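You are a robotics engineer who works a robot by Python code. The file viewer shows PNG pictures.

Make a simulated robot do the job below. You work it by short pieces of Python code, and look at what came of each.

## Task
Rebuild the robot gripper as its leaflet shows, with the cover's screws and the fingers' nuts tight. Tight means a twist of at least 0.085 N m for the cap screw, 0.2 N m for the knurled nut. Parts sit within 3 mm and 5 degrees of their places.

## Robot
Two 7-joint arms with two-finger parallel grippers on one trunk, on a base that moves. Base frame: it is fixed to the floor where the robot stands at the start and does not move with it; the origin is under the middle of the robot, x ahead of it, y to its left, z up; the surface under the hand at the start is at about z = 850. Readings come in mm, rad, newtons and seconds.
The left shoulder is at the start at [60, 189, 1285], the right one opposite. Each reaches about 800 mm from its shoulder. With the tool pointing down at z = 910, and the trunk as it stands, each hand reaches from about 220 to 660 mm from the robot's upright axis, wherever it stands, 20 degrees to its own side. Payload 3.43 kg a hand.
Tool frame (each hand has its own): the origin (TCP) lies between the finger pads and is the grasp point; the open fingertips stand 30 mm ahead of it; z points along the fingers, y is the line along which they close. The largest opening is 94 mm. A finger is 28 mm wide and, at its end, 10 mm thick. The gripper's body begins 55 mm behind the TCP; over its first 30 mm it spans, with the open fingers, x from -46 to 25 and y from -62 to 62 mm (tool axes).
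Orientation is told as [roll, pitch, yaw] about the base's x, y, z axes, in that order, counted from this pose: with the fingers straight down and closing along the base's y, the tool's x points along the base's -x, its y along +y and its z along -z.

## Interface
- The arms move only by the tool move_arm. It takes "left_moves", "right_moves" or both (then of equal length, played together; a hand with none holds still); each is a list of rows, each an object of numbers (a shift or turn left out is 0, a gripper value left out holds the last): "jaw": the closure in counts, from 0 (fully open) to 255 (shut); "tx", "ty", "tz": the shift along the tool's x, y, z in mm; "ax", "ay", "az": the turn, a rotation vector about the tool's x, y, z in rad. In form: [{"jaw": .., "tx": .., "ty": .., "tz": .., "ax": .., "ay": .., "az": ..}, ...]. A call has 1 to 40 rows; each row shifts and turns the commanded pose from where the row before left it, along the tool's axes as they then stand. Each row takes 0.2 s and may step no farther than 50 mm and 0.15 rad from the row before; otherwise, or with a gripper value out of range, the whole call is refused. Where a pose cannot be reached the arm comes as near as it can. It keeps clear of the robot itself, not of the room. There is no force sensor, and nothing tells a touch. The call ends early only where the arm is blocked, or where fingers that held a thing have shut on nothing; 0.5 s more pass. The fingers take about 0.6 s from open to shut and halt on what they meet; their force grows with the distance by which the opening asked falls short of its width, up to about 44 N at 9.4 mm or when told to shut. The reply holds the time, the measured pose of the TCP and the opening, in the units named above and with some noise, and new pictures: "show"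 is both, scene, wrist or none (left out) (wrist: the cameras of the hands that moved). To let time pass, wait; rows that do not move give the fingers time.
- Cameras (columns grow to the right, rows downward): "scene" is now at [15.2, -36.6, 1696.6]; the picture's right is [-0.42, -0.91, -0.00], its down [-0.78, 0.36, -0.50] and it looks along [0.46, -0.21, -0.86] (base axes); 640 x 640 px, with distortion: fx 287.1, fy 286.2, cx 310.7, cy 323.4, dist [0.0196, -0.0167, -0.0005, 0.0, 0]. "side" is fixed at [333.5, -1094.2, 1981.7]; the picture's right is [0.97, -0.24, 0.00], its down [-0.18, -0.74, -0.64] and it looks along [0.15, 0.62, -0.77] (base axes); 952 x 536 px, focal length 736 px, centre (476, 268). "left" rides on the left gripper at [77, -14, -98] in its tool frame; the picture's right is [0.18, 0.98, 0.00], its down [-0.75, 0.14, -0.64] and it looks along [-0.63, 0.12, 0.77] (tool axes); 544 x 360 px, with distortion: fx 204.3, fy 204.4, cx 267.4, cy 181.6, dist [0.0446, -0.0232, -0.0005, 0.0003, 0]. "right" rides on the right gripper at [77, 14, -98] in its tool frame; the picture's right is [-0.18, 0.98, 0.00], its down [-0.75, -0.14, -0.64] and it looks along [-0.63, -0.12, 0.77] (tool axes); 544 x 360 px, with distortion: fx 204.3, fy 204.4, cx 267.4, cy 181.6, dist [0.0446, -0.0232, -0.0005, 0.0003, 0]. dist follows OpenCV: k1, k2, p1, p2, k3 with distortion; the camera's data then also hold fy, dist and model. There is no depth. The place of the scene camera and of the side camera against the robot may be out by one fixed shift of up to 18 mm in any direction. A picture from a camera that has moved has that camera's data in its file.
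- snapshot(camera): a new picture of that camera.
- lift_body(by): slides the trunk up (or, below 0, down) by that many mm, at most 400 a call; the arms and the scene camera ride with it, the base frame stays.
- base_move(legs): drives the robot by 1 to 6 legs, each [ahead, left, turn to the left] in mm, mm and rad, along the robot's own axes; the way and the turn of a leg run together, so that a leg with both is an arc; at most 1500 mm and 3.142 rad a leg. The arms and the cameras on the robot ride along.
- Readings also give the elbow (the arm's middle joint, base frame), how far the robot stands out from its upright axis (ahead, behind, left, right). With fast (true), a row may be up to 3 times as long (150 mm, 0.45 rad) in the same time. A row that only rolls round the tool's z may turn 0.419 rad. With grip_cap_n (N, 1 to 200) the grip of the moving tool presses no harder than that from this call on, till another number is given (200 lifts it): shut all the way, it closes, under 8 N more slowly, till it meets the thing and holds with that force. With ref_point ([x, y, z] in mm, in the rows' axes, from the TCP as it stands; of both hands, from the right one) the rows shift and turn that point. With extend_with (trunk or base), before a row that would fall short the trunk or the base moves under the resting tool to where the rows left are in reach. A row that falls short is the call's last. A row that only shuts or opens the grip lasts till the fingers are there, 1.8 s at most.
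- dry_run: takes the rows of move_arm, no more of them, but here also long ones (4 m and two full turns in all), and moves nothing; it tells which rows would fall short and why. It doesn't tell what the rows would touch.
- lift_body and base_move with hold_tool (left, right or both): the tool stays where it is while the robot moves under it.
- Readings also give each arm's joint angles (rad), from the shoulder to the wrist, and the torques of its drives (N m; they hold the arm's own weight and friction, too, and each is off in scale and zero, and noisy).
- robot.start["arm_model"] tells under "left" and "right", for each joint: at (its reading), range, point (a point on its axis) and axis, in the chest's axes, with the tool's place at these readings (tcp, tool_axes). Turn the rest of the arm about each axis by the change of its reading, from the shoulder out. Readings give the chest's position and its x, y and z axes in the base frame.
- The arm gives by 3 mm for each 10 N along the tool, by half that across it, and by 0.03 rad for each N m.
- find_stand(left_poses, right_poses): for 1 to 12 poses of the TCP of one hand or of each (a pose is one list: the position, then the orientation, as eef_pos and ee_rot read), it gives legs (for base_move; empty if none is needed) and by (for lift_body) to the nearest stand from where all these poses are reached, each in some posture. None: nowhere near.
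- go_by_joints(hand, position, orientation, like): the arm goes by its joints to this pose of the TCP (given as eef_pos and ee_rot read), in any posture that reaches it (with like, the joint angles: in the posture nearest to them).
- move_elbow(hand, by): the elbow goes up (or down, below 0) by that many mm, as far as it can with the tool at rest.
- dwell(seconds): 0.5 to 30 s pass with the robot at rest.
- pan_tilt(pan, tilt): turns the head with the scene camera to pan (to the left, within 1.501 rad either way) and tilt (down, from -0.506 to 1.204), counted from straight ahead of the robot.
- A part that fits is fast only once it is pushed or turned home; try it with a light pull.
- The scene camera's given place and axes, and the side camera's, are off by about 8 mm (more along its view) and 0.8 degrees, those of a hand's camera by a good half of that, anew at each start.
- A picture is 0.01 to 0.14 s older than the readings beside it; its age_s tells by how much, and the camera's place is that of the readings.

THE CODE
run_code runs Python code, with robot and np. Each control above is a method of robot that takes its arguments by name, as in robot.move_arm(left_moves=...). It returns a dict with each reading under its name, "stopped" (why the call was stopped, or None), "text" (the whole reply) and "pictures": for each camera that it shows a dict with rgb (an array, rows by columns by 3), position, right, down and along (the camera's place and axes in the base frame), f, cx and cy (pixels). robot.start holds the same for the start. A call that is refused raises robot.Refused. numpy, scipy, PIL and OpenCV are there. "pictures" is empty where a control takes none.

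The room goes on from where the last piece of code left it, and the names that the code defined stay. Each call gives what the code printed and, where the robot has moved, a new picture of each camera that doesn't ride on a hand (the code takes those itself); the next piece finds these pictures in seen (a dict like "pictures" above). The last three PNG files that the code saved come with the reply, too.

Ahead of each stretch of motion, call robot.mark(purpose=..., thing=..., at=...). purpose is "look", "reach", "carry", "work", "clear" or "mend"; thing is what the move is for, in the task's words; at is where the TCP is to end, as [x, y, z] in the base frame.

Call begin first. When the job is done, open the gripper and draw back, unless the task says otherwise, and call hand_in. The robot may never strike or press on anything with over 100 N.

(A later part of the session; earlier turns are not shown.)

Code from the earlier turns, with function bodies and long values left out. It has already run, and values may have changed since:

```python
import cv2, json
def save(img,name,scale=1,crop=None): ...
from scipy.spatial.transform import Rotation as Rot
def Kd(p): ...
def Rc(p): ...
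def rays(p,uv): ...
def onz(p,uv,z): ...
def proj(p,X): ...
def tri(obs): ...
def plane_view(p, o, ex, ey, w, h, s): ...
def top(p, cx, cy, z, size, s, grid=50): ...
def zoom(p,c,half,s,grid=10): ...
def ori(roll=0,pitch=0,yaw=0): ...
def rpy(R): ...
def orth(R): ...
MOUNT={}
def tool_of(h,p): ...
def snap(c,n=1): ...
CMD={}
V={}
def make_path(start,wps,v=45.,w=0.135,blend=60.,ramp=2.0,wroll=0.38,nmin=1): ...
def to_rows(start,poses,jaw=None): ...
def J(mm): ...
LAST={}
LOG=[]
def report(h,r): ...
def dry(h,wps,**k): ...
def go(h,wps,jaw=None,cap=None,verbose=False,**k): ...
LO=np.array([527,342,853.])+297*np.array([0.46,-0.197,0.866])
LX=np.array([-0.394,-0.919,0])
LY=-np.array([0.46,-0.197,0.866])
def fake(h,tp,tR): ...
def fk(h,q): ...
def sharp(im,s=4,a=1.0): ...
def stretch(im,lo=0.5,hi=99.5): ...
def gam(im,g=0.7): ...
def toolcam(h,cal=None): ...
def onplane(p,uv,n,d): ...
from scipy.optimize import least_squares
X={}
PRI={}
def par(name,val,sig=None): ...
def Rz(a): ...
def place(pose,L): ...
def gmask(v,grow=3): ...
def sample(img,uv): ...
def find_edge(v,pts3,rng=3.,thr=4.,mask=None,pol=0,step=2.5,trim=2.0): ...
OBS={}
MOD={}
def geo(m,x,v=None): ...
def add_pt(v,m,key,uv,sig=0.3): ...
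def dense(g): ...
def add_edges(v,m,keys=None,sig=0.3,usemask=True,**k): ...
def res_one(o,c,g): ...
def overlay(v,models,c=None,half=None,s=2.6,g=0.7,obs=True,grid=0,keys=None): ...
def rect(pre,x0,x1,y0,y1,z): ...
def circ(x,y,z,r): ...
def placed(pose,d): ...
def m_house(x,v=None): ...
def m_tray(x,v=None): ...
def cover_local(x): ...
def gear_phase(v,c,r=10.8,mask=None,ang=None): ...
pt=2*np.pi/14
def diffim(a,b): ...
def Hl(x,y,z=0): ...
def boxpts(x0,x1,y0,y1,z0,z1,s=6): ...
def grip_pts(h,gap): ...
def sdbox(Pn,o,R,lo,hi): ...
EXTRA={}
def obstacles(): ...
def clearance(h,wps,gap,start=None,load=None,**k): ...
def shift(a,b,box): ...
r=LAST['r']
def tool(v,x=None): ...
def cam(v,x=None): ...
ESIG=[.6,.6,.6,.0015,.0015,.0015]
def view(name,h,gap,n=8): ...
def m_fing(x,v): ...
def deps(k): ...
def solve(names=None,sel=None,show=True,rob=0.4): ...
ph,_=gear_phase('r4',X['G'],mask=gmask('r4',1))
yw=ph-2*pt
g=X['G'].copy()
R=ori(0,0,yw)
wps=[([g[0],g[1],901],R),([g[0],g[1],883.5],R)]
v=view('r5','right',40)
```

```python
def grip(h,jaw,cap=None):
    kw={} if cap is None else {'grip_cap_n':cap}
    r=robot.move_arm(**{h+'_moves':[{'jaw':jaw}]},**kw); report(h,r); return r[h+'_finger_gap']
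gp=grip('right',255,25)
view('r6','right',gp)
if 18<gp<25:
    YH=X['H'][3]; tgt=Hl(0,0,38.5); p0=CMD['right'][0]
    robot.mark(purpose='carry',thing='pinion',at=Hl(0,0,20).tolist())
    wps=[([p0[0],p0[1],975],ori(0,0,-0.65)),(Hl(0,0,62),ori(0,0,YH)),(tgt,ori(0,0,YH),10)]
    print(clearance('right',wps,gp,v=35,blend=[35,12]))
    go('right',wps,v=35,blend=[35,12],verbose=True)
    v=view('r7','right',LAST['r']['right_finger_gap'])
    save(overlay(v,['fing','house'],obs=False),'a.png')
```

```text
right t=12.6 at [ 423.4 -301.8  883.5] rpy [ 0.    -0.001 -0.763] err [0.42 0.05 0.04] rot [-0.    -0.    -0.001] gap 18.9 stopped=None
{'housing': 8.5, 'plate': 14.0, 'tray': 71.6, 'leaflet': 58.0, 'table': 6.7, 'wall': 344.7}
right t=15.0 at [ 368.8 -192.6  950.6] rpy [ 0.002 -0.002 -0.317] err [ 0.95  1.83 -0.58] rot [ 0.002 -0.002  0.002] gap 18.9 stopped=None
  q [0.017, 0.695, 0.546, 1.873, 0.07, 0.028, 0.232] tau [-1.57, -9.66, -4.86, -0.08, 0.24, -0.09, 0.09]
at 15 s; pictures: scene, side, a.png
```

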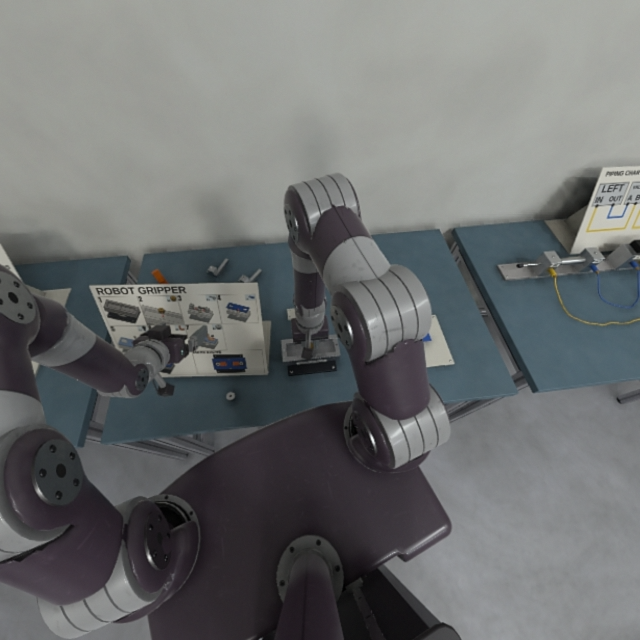

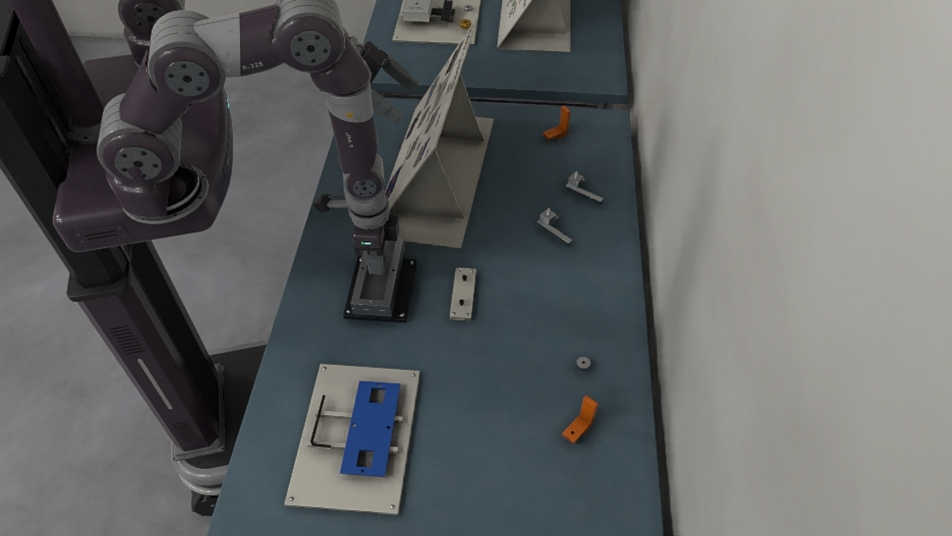

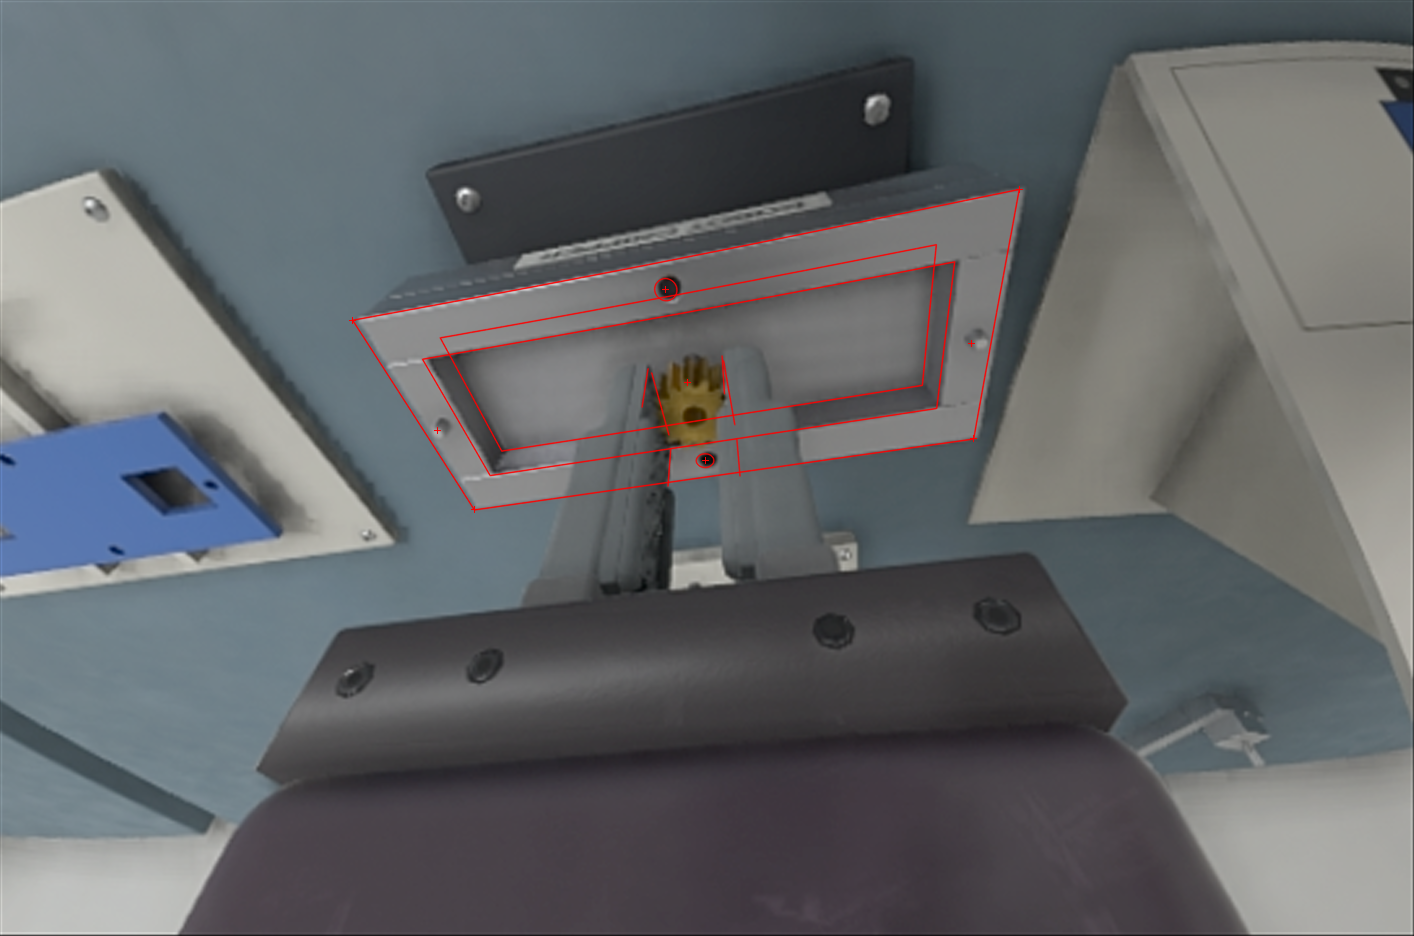

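```python
def fit_circle(v,c3,r,rng=1.5,axis=None,arc=None,pol=0,mask=None,fixr=False,it=3):
    """fit a level circle of known height in one view"""
    c=np.array(c3[:3],float); cc=cam(v)
    for i in range(it):
        a=np.linspace(0,2*np.pi,61) if arc is None else np.linspace(arc[0],arc[1],41)
        uv=find_edge(v,c+r*np.c_[np.cos(a),np.sin(a),0*a],rng=rng,trim=0.3,step=1,pol=pol,mask=mask,thr=2)
        Q=onz(cc,uv,c[2])[:,:2]
        s=least_squares(lambda z:np.r_[np.linalg.norm(Q-z[:2],axis=1)-z[2],(z[2]-r)*(30 if fixr else 0)],[c[0],c[1],r],loss='soft_l1',f_scale=0.15)
        c[:2]=s.x[:2]; r=s.x[2]
    return c,r,np.std(s.fun)
for rg in [2.5,1.3]:
    add_edges('r5','house',['oR','oF','iR'],rng=rg)
    add_edges('r5','cover',['oN','oF','hN','hL','hF','wlL'],rng=min(rg,1.5))
    add_edges('r5','gear',['h'],rng=1.3)
    add_edges('r7','house',['o','iN','iL','iR','h'],rng=min(rg,2))
    add_edges('r7','cover',['oF','hL','hN','wlL','wlN'],rng=1.5)
    solve(show=rg<2 and ['H','Hd','G','Gd','right','e_r5','e_r7','Cd','C'])
c6,r6,s6=fit_circle('r6',X['G'],3); X['e_r6']=X['e_r5'].copy(); c6,r6,s6=fit_circle('r6',X['G'],3)
tp,tR=tool('r6'); gt=tR.T@(c6-tp); print('on table',c6,r6,s6,'in tool',gt)
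tp,tR=tool('r7'); c7,r7,s7=fit_circle('r7',tp+tR@gt,3); print('held',c7,r7,s7,tR.T@(c7-tp)); print('tool',tp,'cmd',CMD['right'][0],'off from pin',c7-X['H'][:3])
save(np.hstack([zoom(gam(V[v]['rgb']),(267,155),(30,30),9) for v in ['r5','r6','r7']]),'a.png')
save(np.hstack([overlay('r2',['house'],Hl(0,0,-6),(20,20),16,keys=['pin']),overlay('r5',['house'],Hl(0,-79,2),(20,20),16,keys=['dR'])]),'b.png')
```

```text
C [ 306.3939 -493.7234  871.5719   -0.3183] +- [0.429 0.463 0.817 0.002]
Cd [35.9836 84.8377 12.0701 49.925  72.7749 29.0294  2.9795 79.2113  2.6204] +- [0.109 0.272 0.108 0.377 0.197 0.095 0.061 0.17  0.063]
G [ 423.0948 -301.7497  861.6431    5.134 ] +- [0.444 0.394 0.892 0.498]
Gd [ 3.1439 12.     12.    ] +- [0.072 2.    2.   ]
H [ 367.994  -194.2516  912.4285   -0.3194] +- [0.446 0.314 0.795 0.002]
Hd [ 36.065   85.0177  22.0614  72.6771  29.061    2.9494  78.5      3.     -13.6455  -2.    ] +- [0.076 0.139 0.074 0.122 0.08  0.048 3.    3.    0.16  3.   ]
e_r5 [-0.3437  0.5436  0.1336 -0.     -0.0002  0.0012] +- [0.293 0.319 0.344 0.001 0.001 0.001]
e_r7 [ 0.0265 -0.904   0.0422 -0.0016  0.0006 -0.0007] +- [0.314 0.286 0.296 0.001 0.001 0.001]
right [ 2.3894  2.8176 -1.7178  0.0086  0.0029  0.0055] +- [0.378 0.183 0.734 0.001 0.001 0.001]
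median |res| {'right0': 0.12, 'r2': 0.11, 'side0': 0.14, 'left0': 0.16, 'lf1': 0.09, 'r4': 0.15, 'r3': 0.12, 'side3': 0.17, 'r5': 0.16, 'r7': 0.12}
bad []
on table [ 423.271 -301.502  861.643] 3.1873762571390998 0.07763253402394395 in tool [-0.325 -0.08  22.027]
held [ 369.176 -193.652  928.616] 3.2582942010792397 0.10245241699744063 [-0.339 -0.065 22.027]
tool [ 368.837 -193.483  950.643] cmd [ 367.86  -194.409  951.179] off from pin [ 1.182  0.599 16.188]
at 15 s; pictures: a.png, b.png
```

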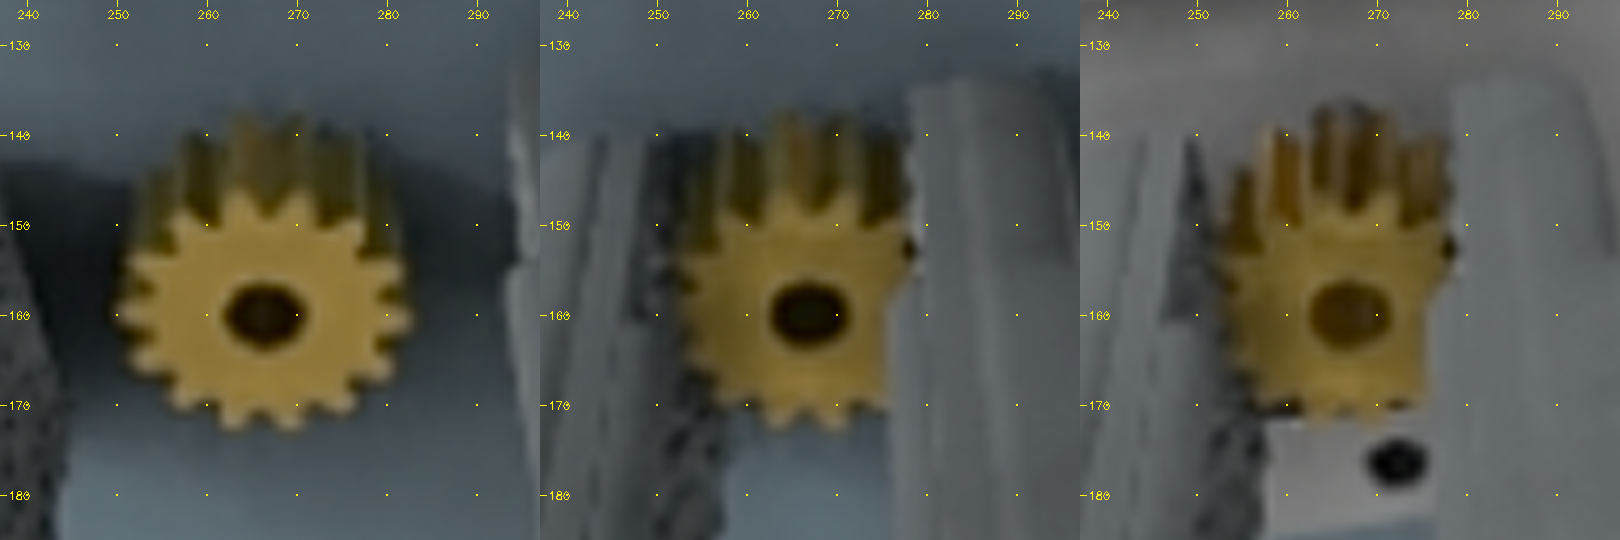

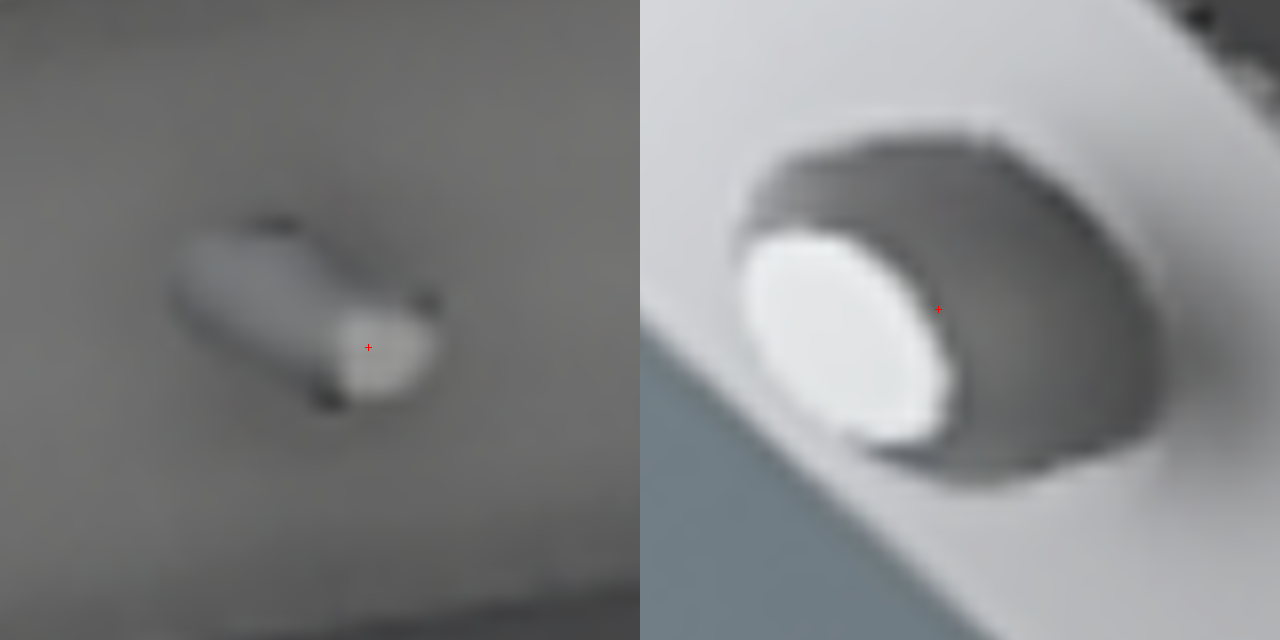

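```python
def locate(v,spec,mask=True,rngs=(2.5,1.2)):
    for rg in rngs:
        for m,keys in spec.items(): add_edges(v,m,keys,rng=rg,usemask=mask)
        rr=solve(['e_'+v],sel=lambda k:k[0]==v,show=False)
    tp,tR=tool(v); h=V[v]['cam']; c=V[v]['cmd']
    print(f"  {v}: true {tp.round(2)} -cmd {(tp-c[0]).round(2)} rot {Rot.from_matrix(tR@c[1].T).as_rotvec()*1000} e {X['e_'+v][:3].round(2)} eef-true {(V[v]['eef']-tp).round(2)} res {np.median(np.abs(np.concatenate(list(rr.values())))):.2f}")
    return tp,tR
def shiftby(h,d,rot=None,**k):
    p,R=CMD[h]; R2=R if rot is None else Rot.from_rotvec(rot).as_matrix()@R
    return go(h,[(p+np.array(d),R2)],**k)
HS={'house':['o','iN','iL','iR','hN']}
shiftby('right',[-1.1,-0.5,-3],v=3,verbose=True)
v=view('r8','right',gp); tp,tR=locate(v,HS); off=tp+tR@gt-X['H'][:3]; print(off)
if np.hypot(*off[:2])<0.7:
    shiftby('right',[-off[0]*.7,-off[1]*.7,-7],v=3,verbose=True)
    v=view('r9','right',gp); tp,tR=locate(v,HS); off=tp+tR@gt-X['H'][:3]; print(off)
    c,_,_=fit_circle(v,tp+tR@gt,3.2); print(tR.T@(c-tp))
save(overlay(v,['house'],(267,140),(140,80),5,obs=False,keys=['o','pin']),'a.png')
```

```text
right t=15.7 at [ 367.3 -193.5  948.7] rpy [ 0.002 -0.001 -0.318] err [0.54 1.42 0.55] rot [ 0.002 -0.001  0.002] gap 18.9 stopped=None
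  q [0.019, 0.693, 0.562, 1.864, 0.082, 0.021, 0.218] tau [-1.83, -9.83, -5.14, -0.02, 0.2, -0.01, 0.11]
  r8: true [ 367.67 -194.1   947.69] -cmd [ 0.91  0.8  -0.49] rot [ 1.587 -1.487  1.268] e [ 0.37 -0.62 -1.04] eef-true [-1.97 -0.1   0.01] res 0.11
[-0.011  0.005 13.23 ]
right t=17.0 at [ 367.8 -194.4  941.7] rpy [ 0.001 -0.002 -0.318] err [1.03 0.52 0.49] rot [-0.    -0.003  0.001] gap 18.8 stopped=None
  q [0.023, 0.693, 0.607, 1.822, 0.11, 0.016, 0.187] tau [-1.75, -9.2, -4.56, 0.6, 0.33, 0.25, 0.06]
  r9: true [ 368.13 -194.85  940.03] -cmd [ 1.37  0.07 -1.14] rot [-0.166 -2.579  0.843] e [ 0.33 -0.45 -1.64] eef-true [-0.63 -1.65 -0.33] res 0.12
[ 0.481 -0.775  5.58 ]
[-0.31  -0.125 22.027]
at 17 s; pictures: scene, side, a.png
```

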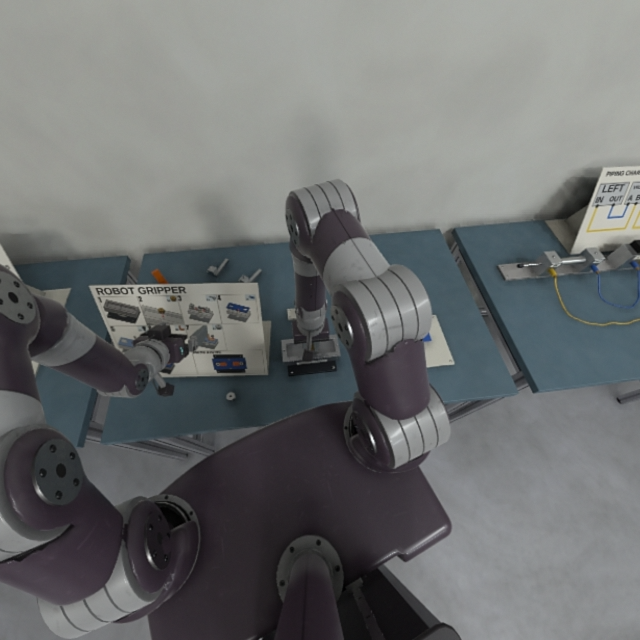

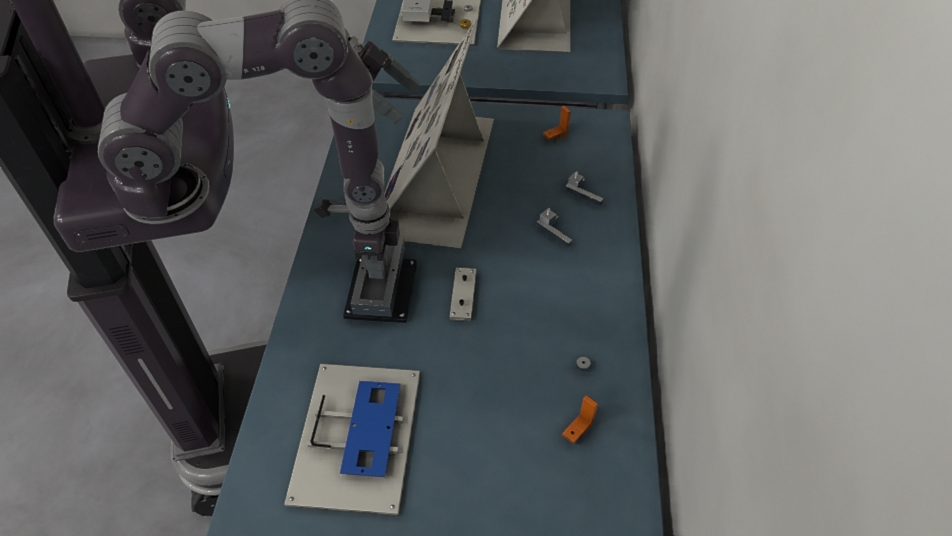

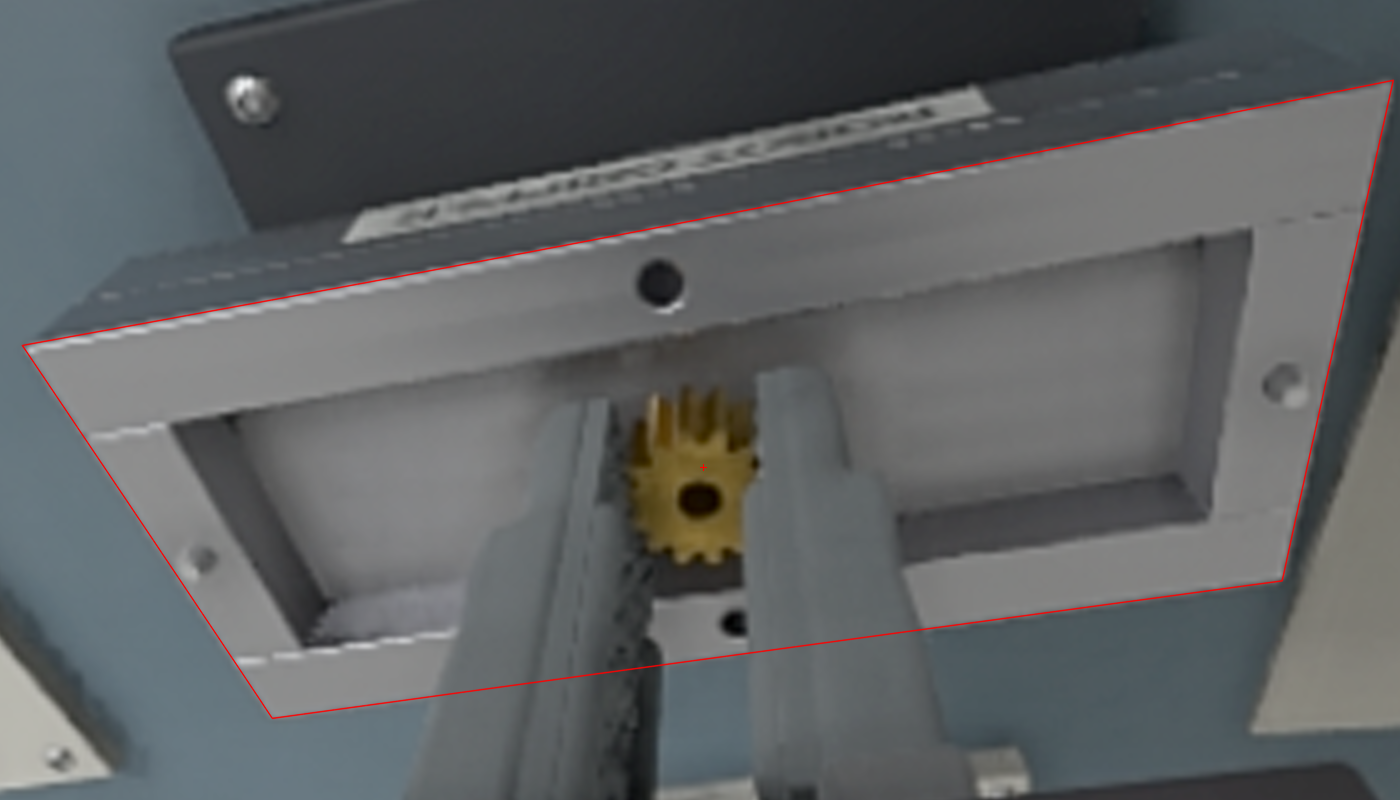

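```python
shiftby('right',[-0.2,0.3,-9.8],v=3.5,verbose=True)
v=view('r10','right',gp); tp,tR=locate(v,HS); off=tp+tR@gt-X['H'][:3]; print(off)
save(overlay(v,['house'],(267,140),(140,80),5,obs=False,keys=['o','pin']),'a.png')
```

```text
right t=18.6 at [ 368.  -192.9  934.7] rpy [ 0.002 -0.005 -0.317] err [1.43 1.75 3.35] rot [ 0.001 -0.005  0.002] gap 18.8 stopped=None
  q [0.019, 0.709, 0.627, 1.792, 0.12, 0.009, 0.18] tau [-2.63, -6.79, -2.37, 1.01, 0.34, 0.43, 0.05]
  r10: true [ 367.81 -193.8   933.3 ] -cmd [1.24 0.81 1.93] rot [ 0.988 -4.876  2.518] e [-0.18 -0.94 -1.43] eef-true [-1.21 -0.7   0.1 ] res 0.17
[ 0.209  0.295 -1.149]
at 19 s; pictures: scene, side, a.png
```

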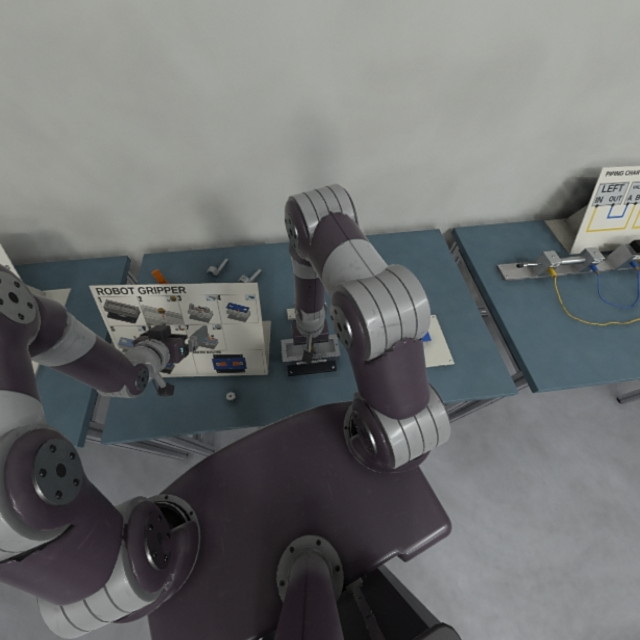

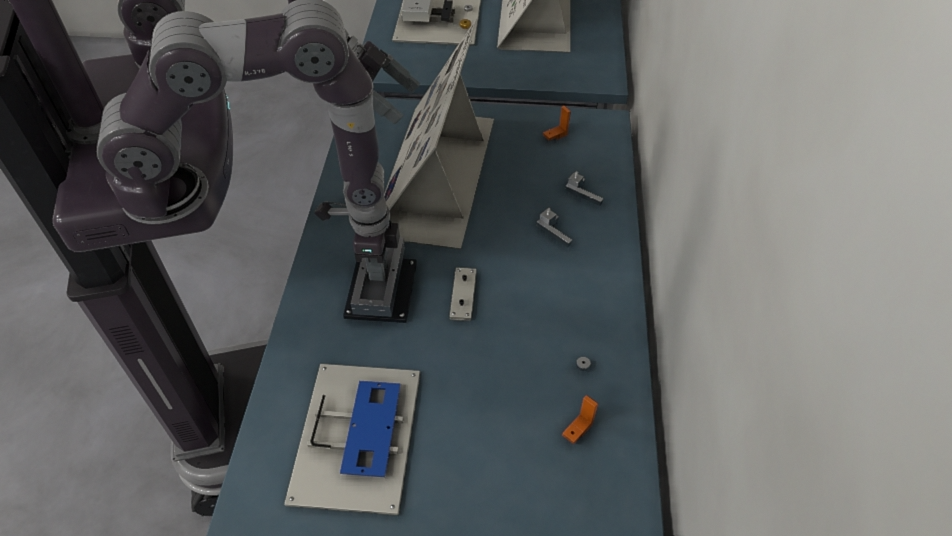

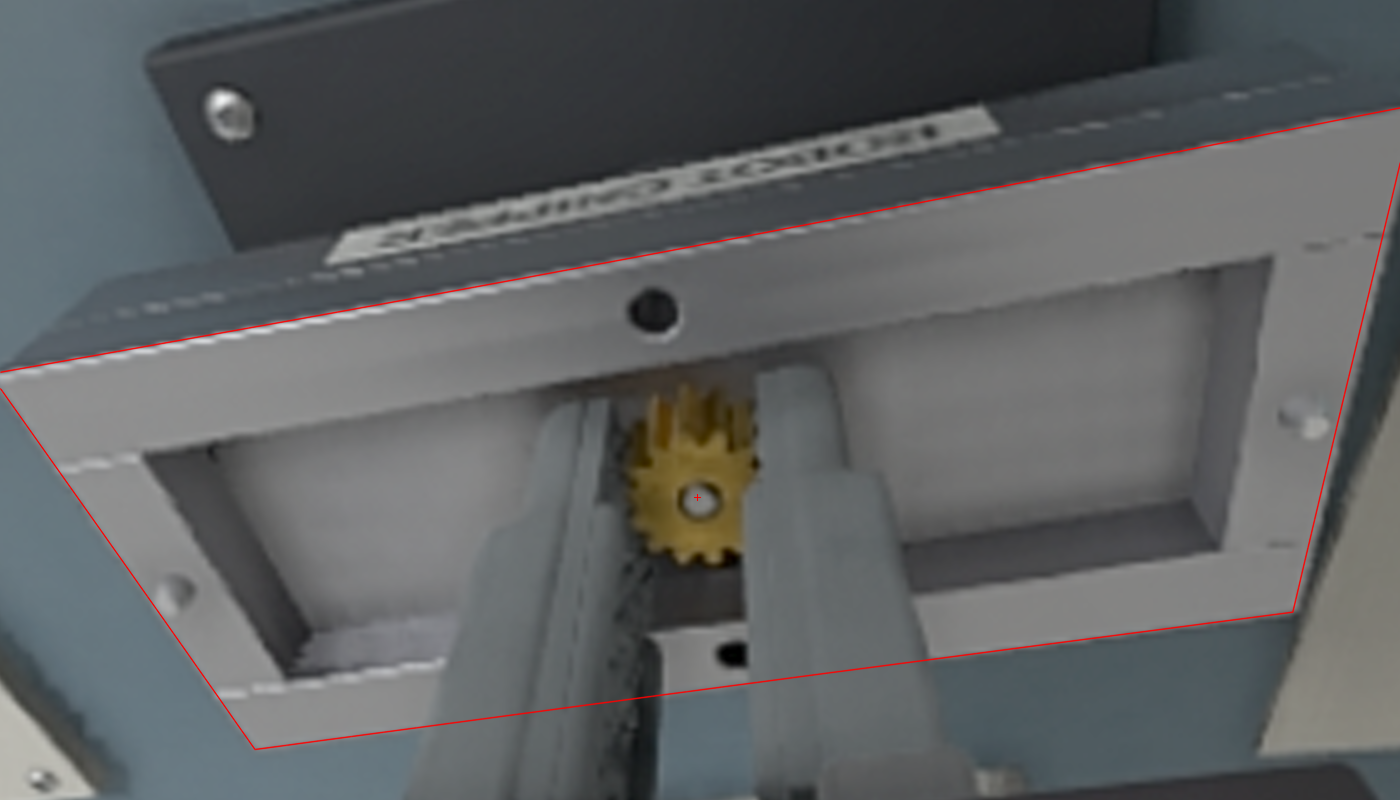

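```python
s=cam('side0')
print('leaf BR',tri([(s,(371.5,233)),(cam('r7'),(434.5,21)),(cam('left0'),(222.5,63.5))]))
print('leaf TR',tri([(s,(435.5,149)),(cam('lf1'),(96,191))]))
print('leaf TL',tri([(s,(476,18)),(cam('lf1'),(447,238))]))
save(np.vstack([zoom(gam(V['r2']['rgb']),(490,255),(54,28),14),zoom(gam(V['r3']['rgb']),(490,305),(54,24),14)]),'a.png')
save(np.hstack([zoom(gam(V['right0']['rgb']),(500,250),(44,24),10),zoom(gam(V['side0']['rgb']),(580,420),(28,24),10)]),'b.png')
save(np.hstack([zoom(gam(V['side3']['rgb']),(405,290),(45,55),7),zoom(gam(V['scene0']['rgb']),(195,320),(45,55),7)]),'c.png')
```

```text
leaf BR (array([367.915, -47.4  , 852.52 ]), [array([-1.8,  1.4]), array([2.3, 2.1]), array([0.2, 1.5])])
leaf TR (array([ 504.526, -115.916, 1115.068]), [array([ 0.3, -0.5]), array([-0.8, -0.6])])
leaf TL (array([ 672.886,  276.237, 1114.236]), [array([0., 0.]), array([0., 0.])])
at 19 s; pictures: a.png, b.png, c.png
```

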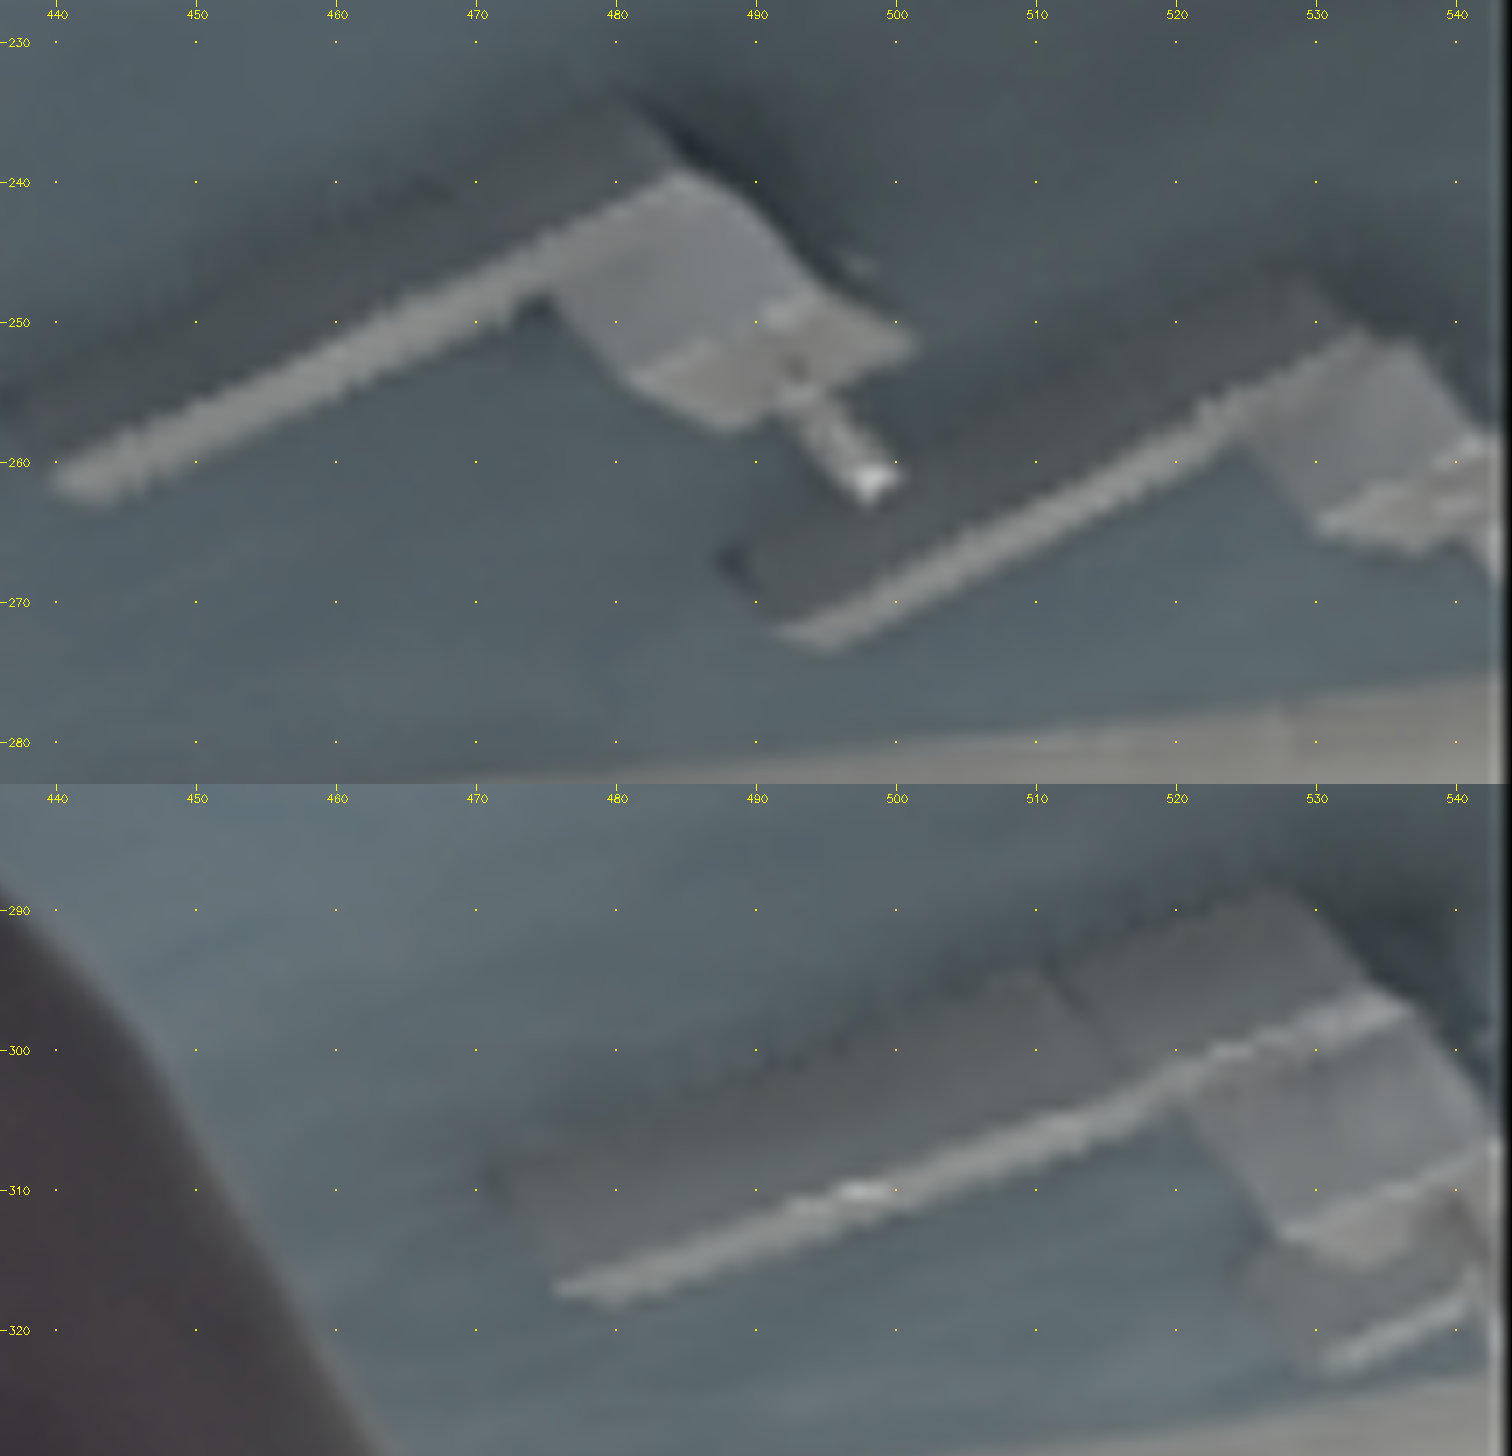

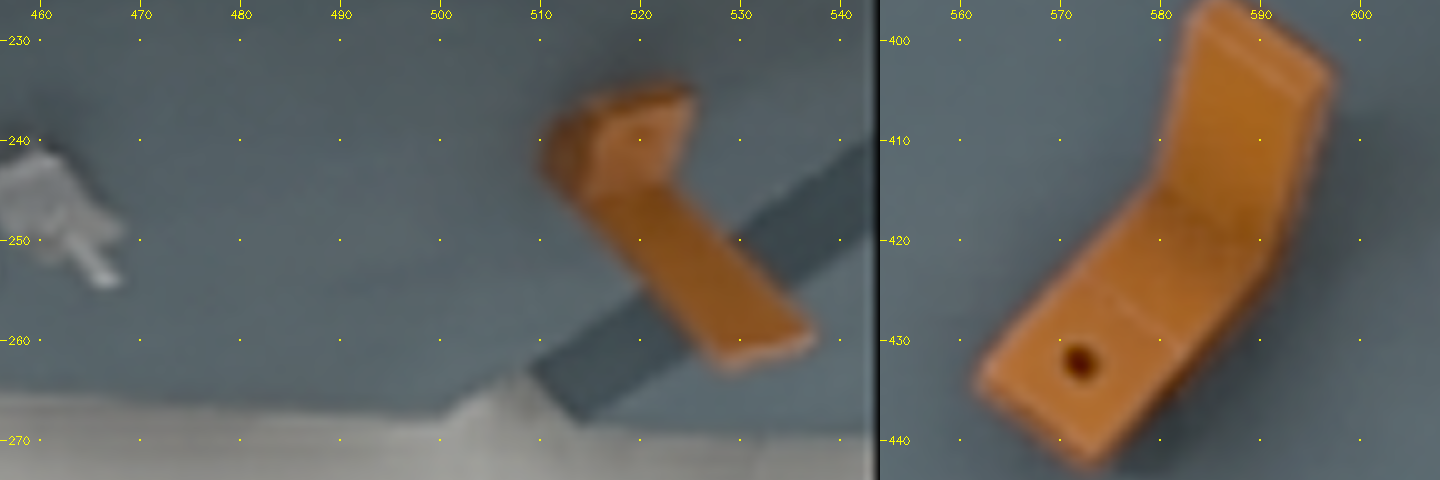

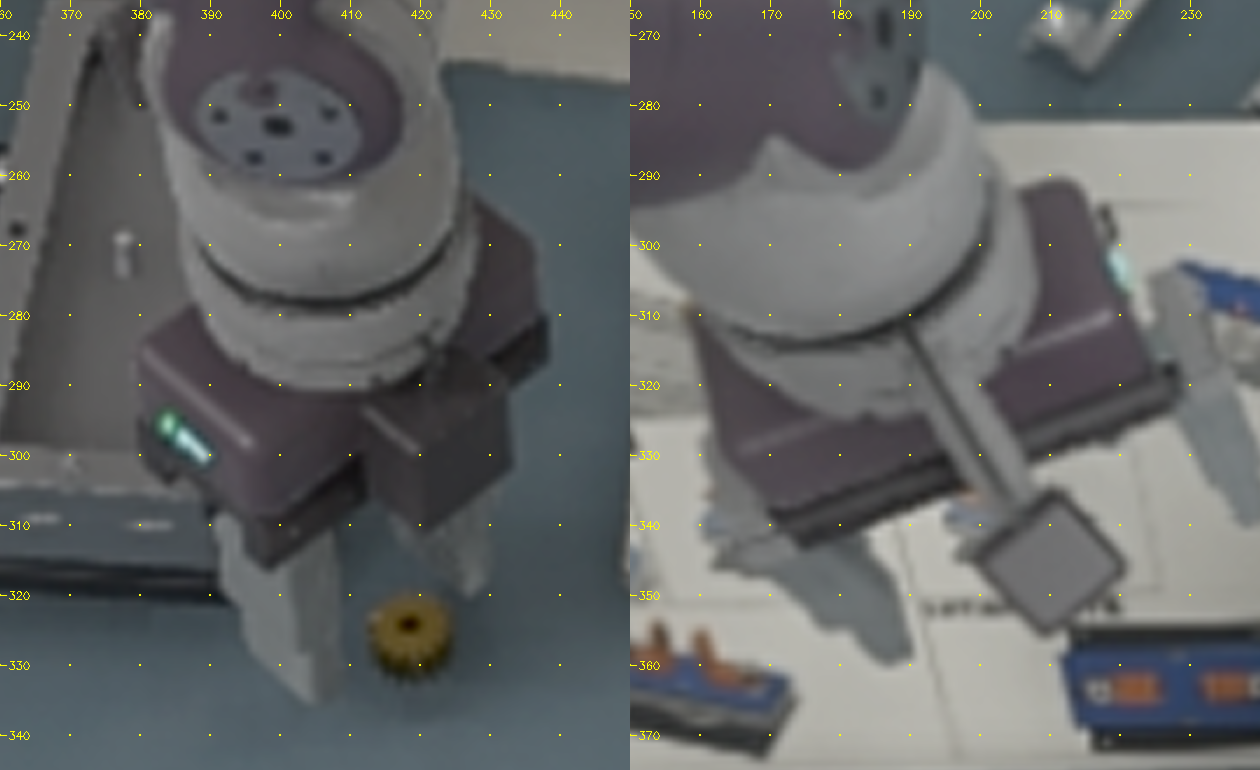

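```python
LBR=np.array([367,-48,852.]);LTR=np.array([504,-113,1115.]);LTL=np.array([672,277,1115.])
LX=(LTR-LTL)/np.linalg.norm(LTR-LTL); LY=LBR-LTR; LY-=LX*(LX@LY); LY/=np.linalg.norm(LY); LN=np.cross(LY,LX); LO=LTL; print(LX,LY,LN,np.linalg.norm(LTR-LTL))
def grip_pts(h,gap):
    g=gap/2; L=[]
    for s in(-1,1):
        L+=[boxpts(-14,14,s*g,s*(g+10),3,30,3),boxpts(-15,15,s*g,s*(g+14),-42,3,4),boxpts(-17,17,s*g,s*(g+16),-65,-42)]
    c=MOUNT[h][0]
    L+=[boxpts(-25,25,-54,54,-105,-55,8),boxpts(-46,-25,-20,20,-115,-58,8),boxpts(c[0]-15,c[0]+28,c[1]-18,c[1]+18,c[2]-30,c[2]+10,10),
        np.vstack([circ(0,0,z,40 if z>-160 else 50)[::2] for z in range(-250,-100,12)])]
    return np.vstack(L)
def obstacles():
    H=X['H'];T=X['T']
    O={'housing':(H[:3],Rz(H[3]),[-36,-85,-24],[36,85,0]),'tray':(T[:3],Rz(T[3]),[-90,-131,-6],[90,131,0]),
       'leaflet':(LO,np.stack([LX,LY,LN],1),[0,0,-5],[425,303,1]),'table':(np.zeros(3),np.eye(3),[0,-1000,800],[1100,500,850]),
       'leafback':(LTR,Rz(-0.407),[-10,70,-270],[30,350,-60]),
       'wall':(np.array([1031,222,0.]),Rz(H[3]),[0,-2000,0],[100,2000,2500])}
    O.update(EXTRA); return O
s=cam('side0');a=cam('r2');b=cam('right0')
print('rack1 stud top',tri([(s,(548.7,208.3)),(a,(498.2,261))]),'base',tri([(s,(547.2,214.5)),(a,(491.7,253))]))
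print('rack1 bar end near',tri([(s,(568,243.3)),(a,(439.5,261.5))]),'heel',tri([(s,(536,221.3)),(a,(484.5,239))]))
print('rack2 stud top',tri([(s,(576.5,171.5)),(b,(466.5,253.8))]))
print('rack2 bar end near',tri([(s,(600.3,202)),(a,(491,272))]),'heel',tri([(s,(565.3,186)),(a,(533,250.5))]))
print('fingerA hole',tri([(s,(549.3,132.8)),(b,(520.5,239.3))]),'top',tri([(s,(568.3,112.3)),(b,(527,261.5))]),tri([(s,(561.3,106.5)),(b,(537,259))]))
print('fingerB',onz(s,[(572,432.2),(561.5,434),(573,442),(580,414.5),(591,421.5)],868))
print('nutB',tri([(s,(583.7,362)),(cam('left0'),(54.5,172.3))]),'nutA',tri([(s,(351,192.7)),(cam('left0'),(288,67.3))]))
```

```text
[-0.396 -0.918  0.   ] [-0.459  0.198 -0.866] [-0.796  0.343  0.499] 424.64573470129193
rack1 stud top (array([736.878, -98.189, 890.943]), [array([0. , 0.2]), array([0.3, 0.1])]) base (array([734.235, -99.47 , 875.973]), [array([-0.1, -0.3]), array([-0.6, -0.2])])
rack1 bar end near (array([ 756.724, -173.862,  861.391]), [array([-0. , -0.4]), array([-0.5, -0.2])]) heel (array([ 710.641, -101.197,  861.138]), [array([0. , 0.3]), array([0.5, 0.1])])
rack2 stud top (array([829.123,  -4.963, 889.241]), [array([0.1, 0.4]), array([0.4, 0.1])])
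rack2 bar end near (array([861.497, -76.555, 859.851]), [array([-0. , -0.2]), array([-0.2, -0.1])]) heel (array([803.712, -12.443, 860.274]), [array([-0. , -0.2]), array([-0.3, -0.1])])
fingerA hole (array([820.746, 159.948, 865.174]), [array([0.1, 0.2]), array([0.2, 0. ])]) top (array([862.477, 160.834, 915.817]), [array([0.2, 0.3]), array([0.4, 0.1])]) (array([853.073, 184.221, 916.575]), [array([0.1, 0.2]), array([0.3, 0.1])])
fingerB [[ 628.783 -581.973  868.   ]
 [ 610.846 -580.999  868.   ]
 [ 624.777 -599.194  868.   ]
 [ 652.294 -553.93   868.   ]
 [ 665.973 -570.719  868.   ]]
nutB (array([ 693.158, -454.496,  864.22 ]), [array([-0.2,  0.2]), array([0.1, 0.2])]) nutA (array([346.343,  71.856, 864.385]), [array([ 0.1, -0. ]), array([ 0. , -0.1])])
at 19 s; pictures: none, as the robot has not moved
```

```python
S0=np.array([-1.1,-1.7,0.0]); S1=np.array([169,34,-0.785])
def emu(p,R,S,Snow):
    Q=Rz(Snow[2]-S[2]); return Q@(np.array(p,float)-[S[0],S[1],0])+[Snow[0],Snow[1],0],Q@R
def yawpath(pts):
    """pts: list of (pos,yaw[,speed]); splits turns over 2.5 rad"""
    out=[]
    for i,a in enumerate(pts):
        if i and abs(a[1]-pts[i-1][1])>2.5: out.append(((np.array(a[0])+pts[i-1][0])/2,ori(0,0,(a[1]+pts[i-1][1])/2))+tuple(a[2:]))
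        out.append((np.array(a[0],float),ori(0,0,a[1]))+tuple(a[2:]))
    return out
def dry_long(h,wps,S=None,Snow=None):
    ps=[(np.array(w[0],float),w[1]) if S is None else emu(w[0],w[1],S,Snow) for w in wps]
    return robot.dry_run(**{h+'_moves':to_rows(CMD[h],ps)})['text']
YH=X['H'][3]
Lw=emu([425,287,1190],ori(0,0,1.35),S0,S1); print(Lw[0],rpy(Lw[1]))
seq=yawpath([(Lw[0],0.565),([735,-99,960],2.135),([735,-99,895],2.135),([735,-99,950],2.135),([540,-235,990],1.7),(Hl(0,61,70),YH+1.571),(Hl(0,61,32),YH+1.571),([540,-235,990],1.7),([829,-5,950],2.3),([829,-5,895],2.3),([540,-235,990],0),(Hl(0,-61,32),YH-1.571)])
print(dry_long('left',seq,S1,S0))
seq=yawpath([(Lw[0],0.565),([735,-99,1000],0.33),([861,174,975],0.33),([861,174,920],0.33),([700,-100,1010],-0.5),([540,-235,1020],-1),(Hl(0,20,100),YH-1.571),(Hl(0,20,70),YH-1.571)])
print(dry_long('left',seq,S1,S0))
seq=yawpath([([306,-494,1000],YH-1.571),([306,-494,892],YH-1.571),([306,-494,990],YH-1.571),(Hl(0,0,70),YH-1.571),(Hl(0,0,27),YH-1.571),([525,-205,950],YH),([525,-205,895],YH),(Hl(-29,0,40),YH)])
print(dry_long('right',seq,S1,S0))
print(clearance('left',[(Hl(0,61,32),ori(0,0,YH+1.571))],40,start=(Hl(0,61,70),ori(0,0,YH+1.571))))
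```

```text
[ 674.479  -62.955 1190.   ] [0.    0.    0.565]
every row is in reach
every row is in reach
right hand would fall short: row 6, 7, 8 (row 6: the arm would meet the other arm; short by 59.0 mm and 0.611 rad; another posture of the arm reaches the last pose; with extend_with the robot looks for a place from which the rows are in reach)
{'housing': 2.0, 'tray': 222.9, 'leaflet': 24.2, 'table': 64.4, 'leafback': 114.0, 'wall': 444.8}
at 19 s; pictures: scene, side
```

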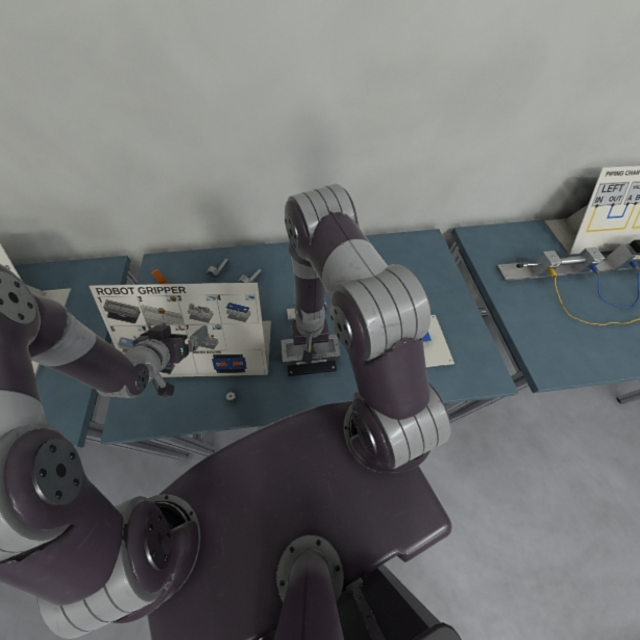

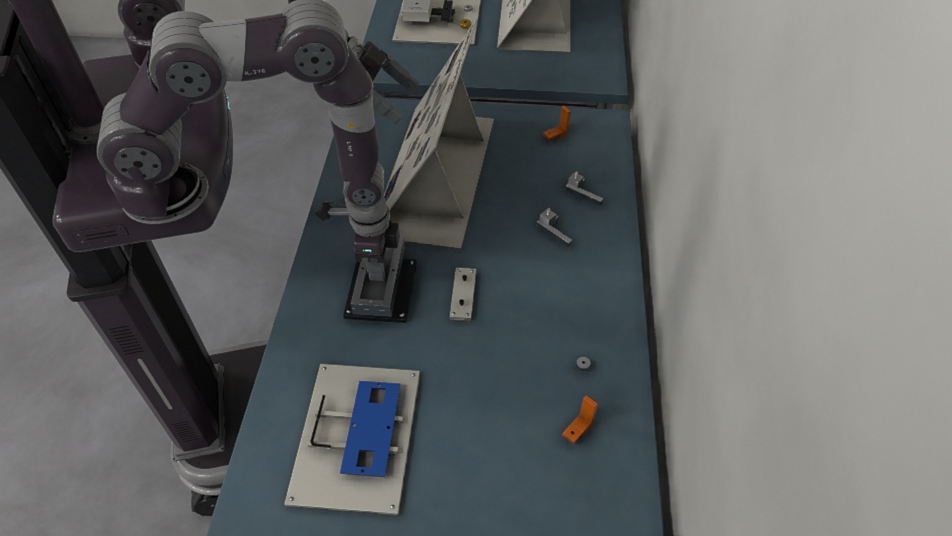

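```python
def go2(wl,wr,jl=None,jr=None,kl={},kr={},dry=False):
    n=max(len(make_path(CMD['left'],wl,**kl)),len(make_path(CMD['right'],wr,**kr)))
    pl=make_path(CMD['left'],wl,nmin=n,**kl);pr=make_path(CMD['right'],wr,nmin=n,**kr)
    rl=to_rows(CMD['left'],pl,jl);rr=to_rows(CMD['right'],pr,jr)
    if dry: return n,robot.dry_run(left_moves=rl,right_moves=rr)['text']
    r=robot.move_arm(left_moves=rl,right_moves=rr); CMD['left']=pl[-1];CMD['right']=pr[-1]
    if r['stopped']: print(r['text'])
    report('left',r);report('right',r); return r
def release(h,mm,up=0.,wait=2):
    p,R=CMD[h]; q=(p+np.array([0,0,up]),R); rows=to_rows(CMD[h],[q]*(1+wait),J(mm))
    r=robot.move_arm(**{h+'_moves':rows}); CMD[h]=q; report(h,r); return r
pr=CMD['right'][0]
wl=[([425,287,1190],ori(0,0,1.35))]
wr=[(Hl(0,0,62),ori(0,0,YH),18),([470,-276,1005],ori(0,0,YH-1.571+0.785))]
print(go2(wl,wr,dry=True,kr=dict(blend=15)),clearance('left',wl,94))
robot.mark(purpose='clear',thing='pinion',at=[470,-276,1005])
r=release('right',34,2.5,1)
if r['right_finger_gap']>28:
    go2(wl,wr,jl=J(50),jr={7:0},kr=dict(blend=15))
    V['side4']=snap('side',6); save(overlay('side4',['house'],Hl(0,0,0),(50,50),9,obs=False,keys=['pin']),'a.png')
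```

```text
(17, 'every row is in reach') {'housing': 222.0, 'tray': 481.0, 'leaflet': 50.0, 'table': 197.0, 'leafback': 76.9, 'wall': 459.2}
right t=19.7 at [ 365.6 -194.1  933. ] rpy [-0.001 -0.004 -0.318] err [-0.97  0.56 -0.87] rot [-0.002 -0.003  0.002] gap 34.1 stopped=None
left t=24.2 at [ 421.9  287.  1190.7] rpy [0.002 0.    1.351] err [-3.08  0.01  0.7 ] rot [0.    0.002 0.001] gap 50.0 stopped=None
right t=24.2 at [ 470.6 -276.6 1006.4] rpy [-0.001  0.001 -1.104] err [ 0.63 -0.64  1.35] rot [0.    0.001 0.001] gap 94.0 stopped=None
at 24 s; pictures: scene, side, a.png
```

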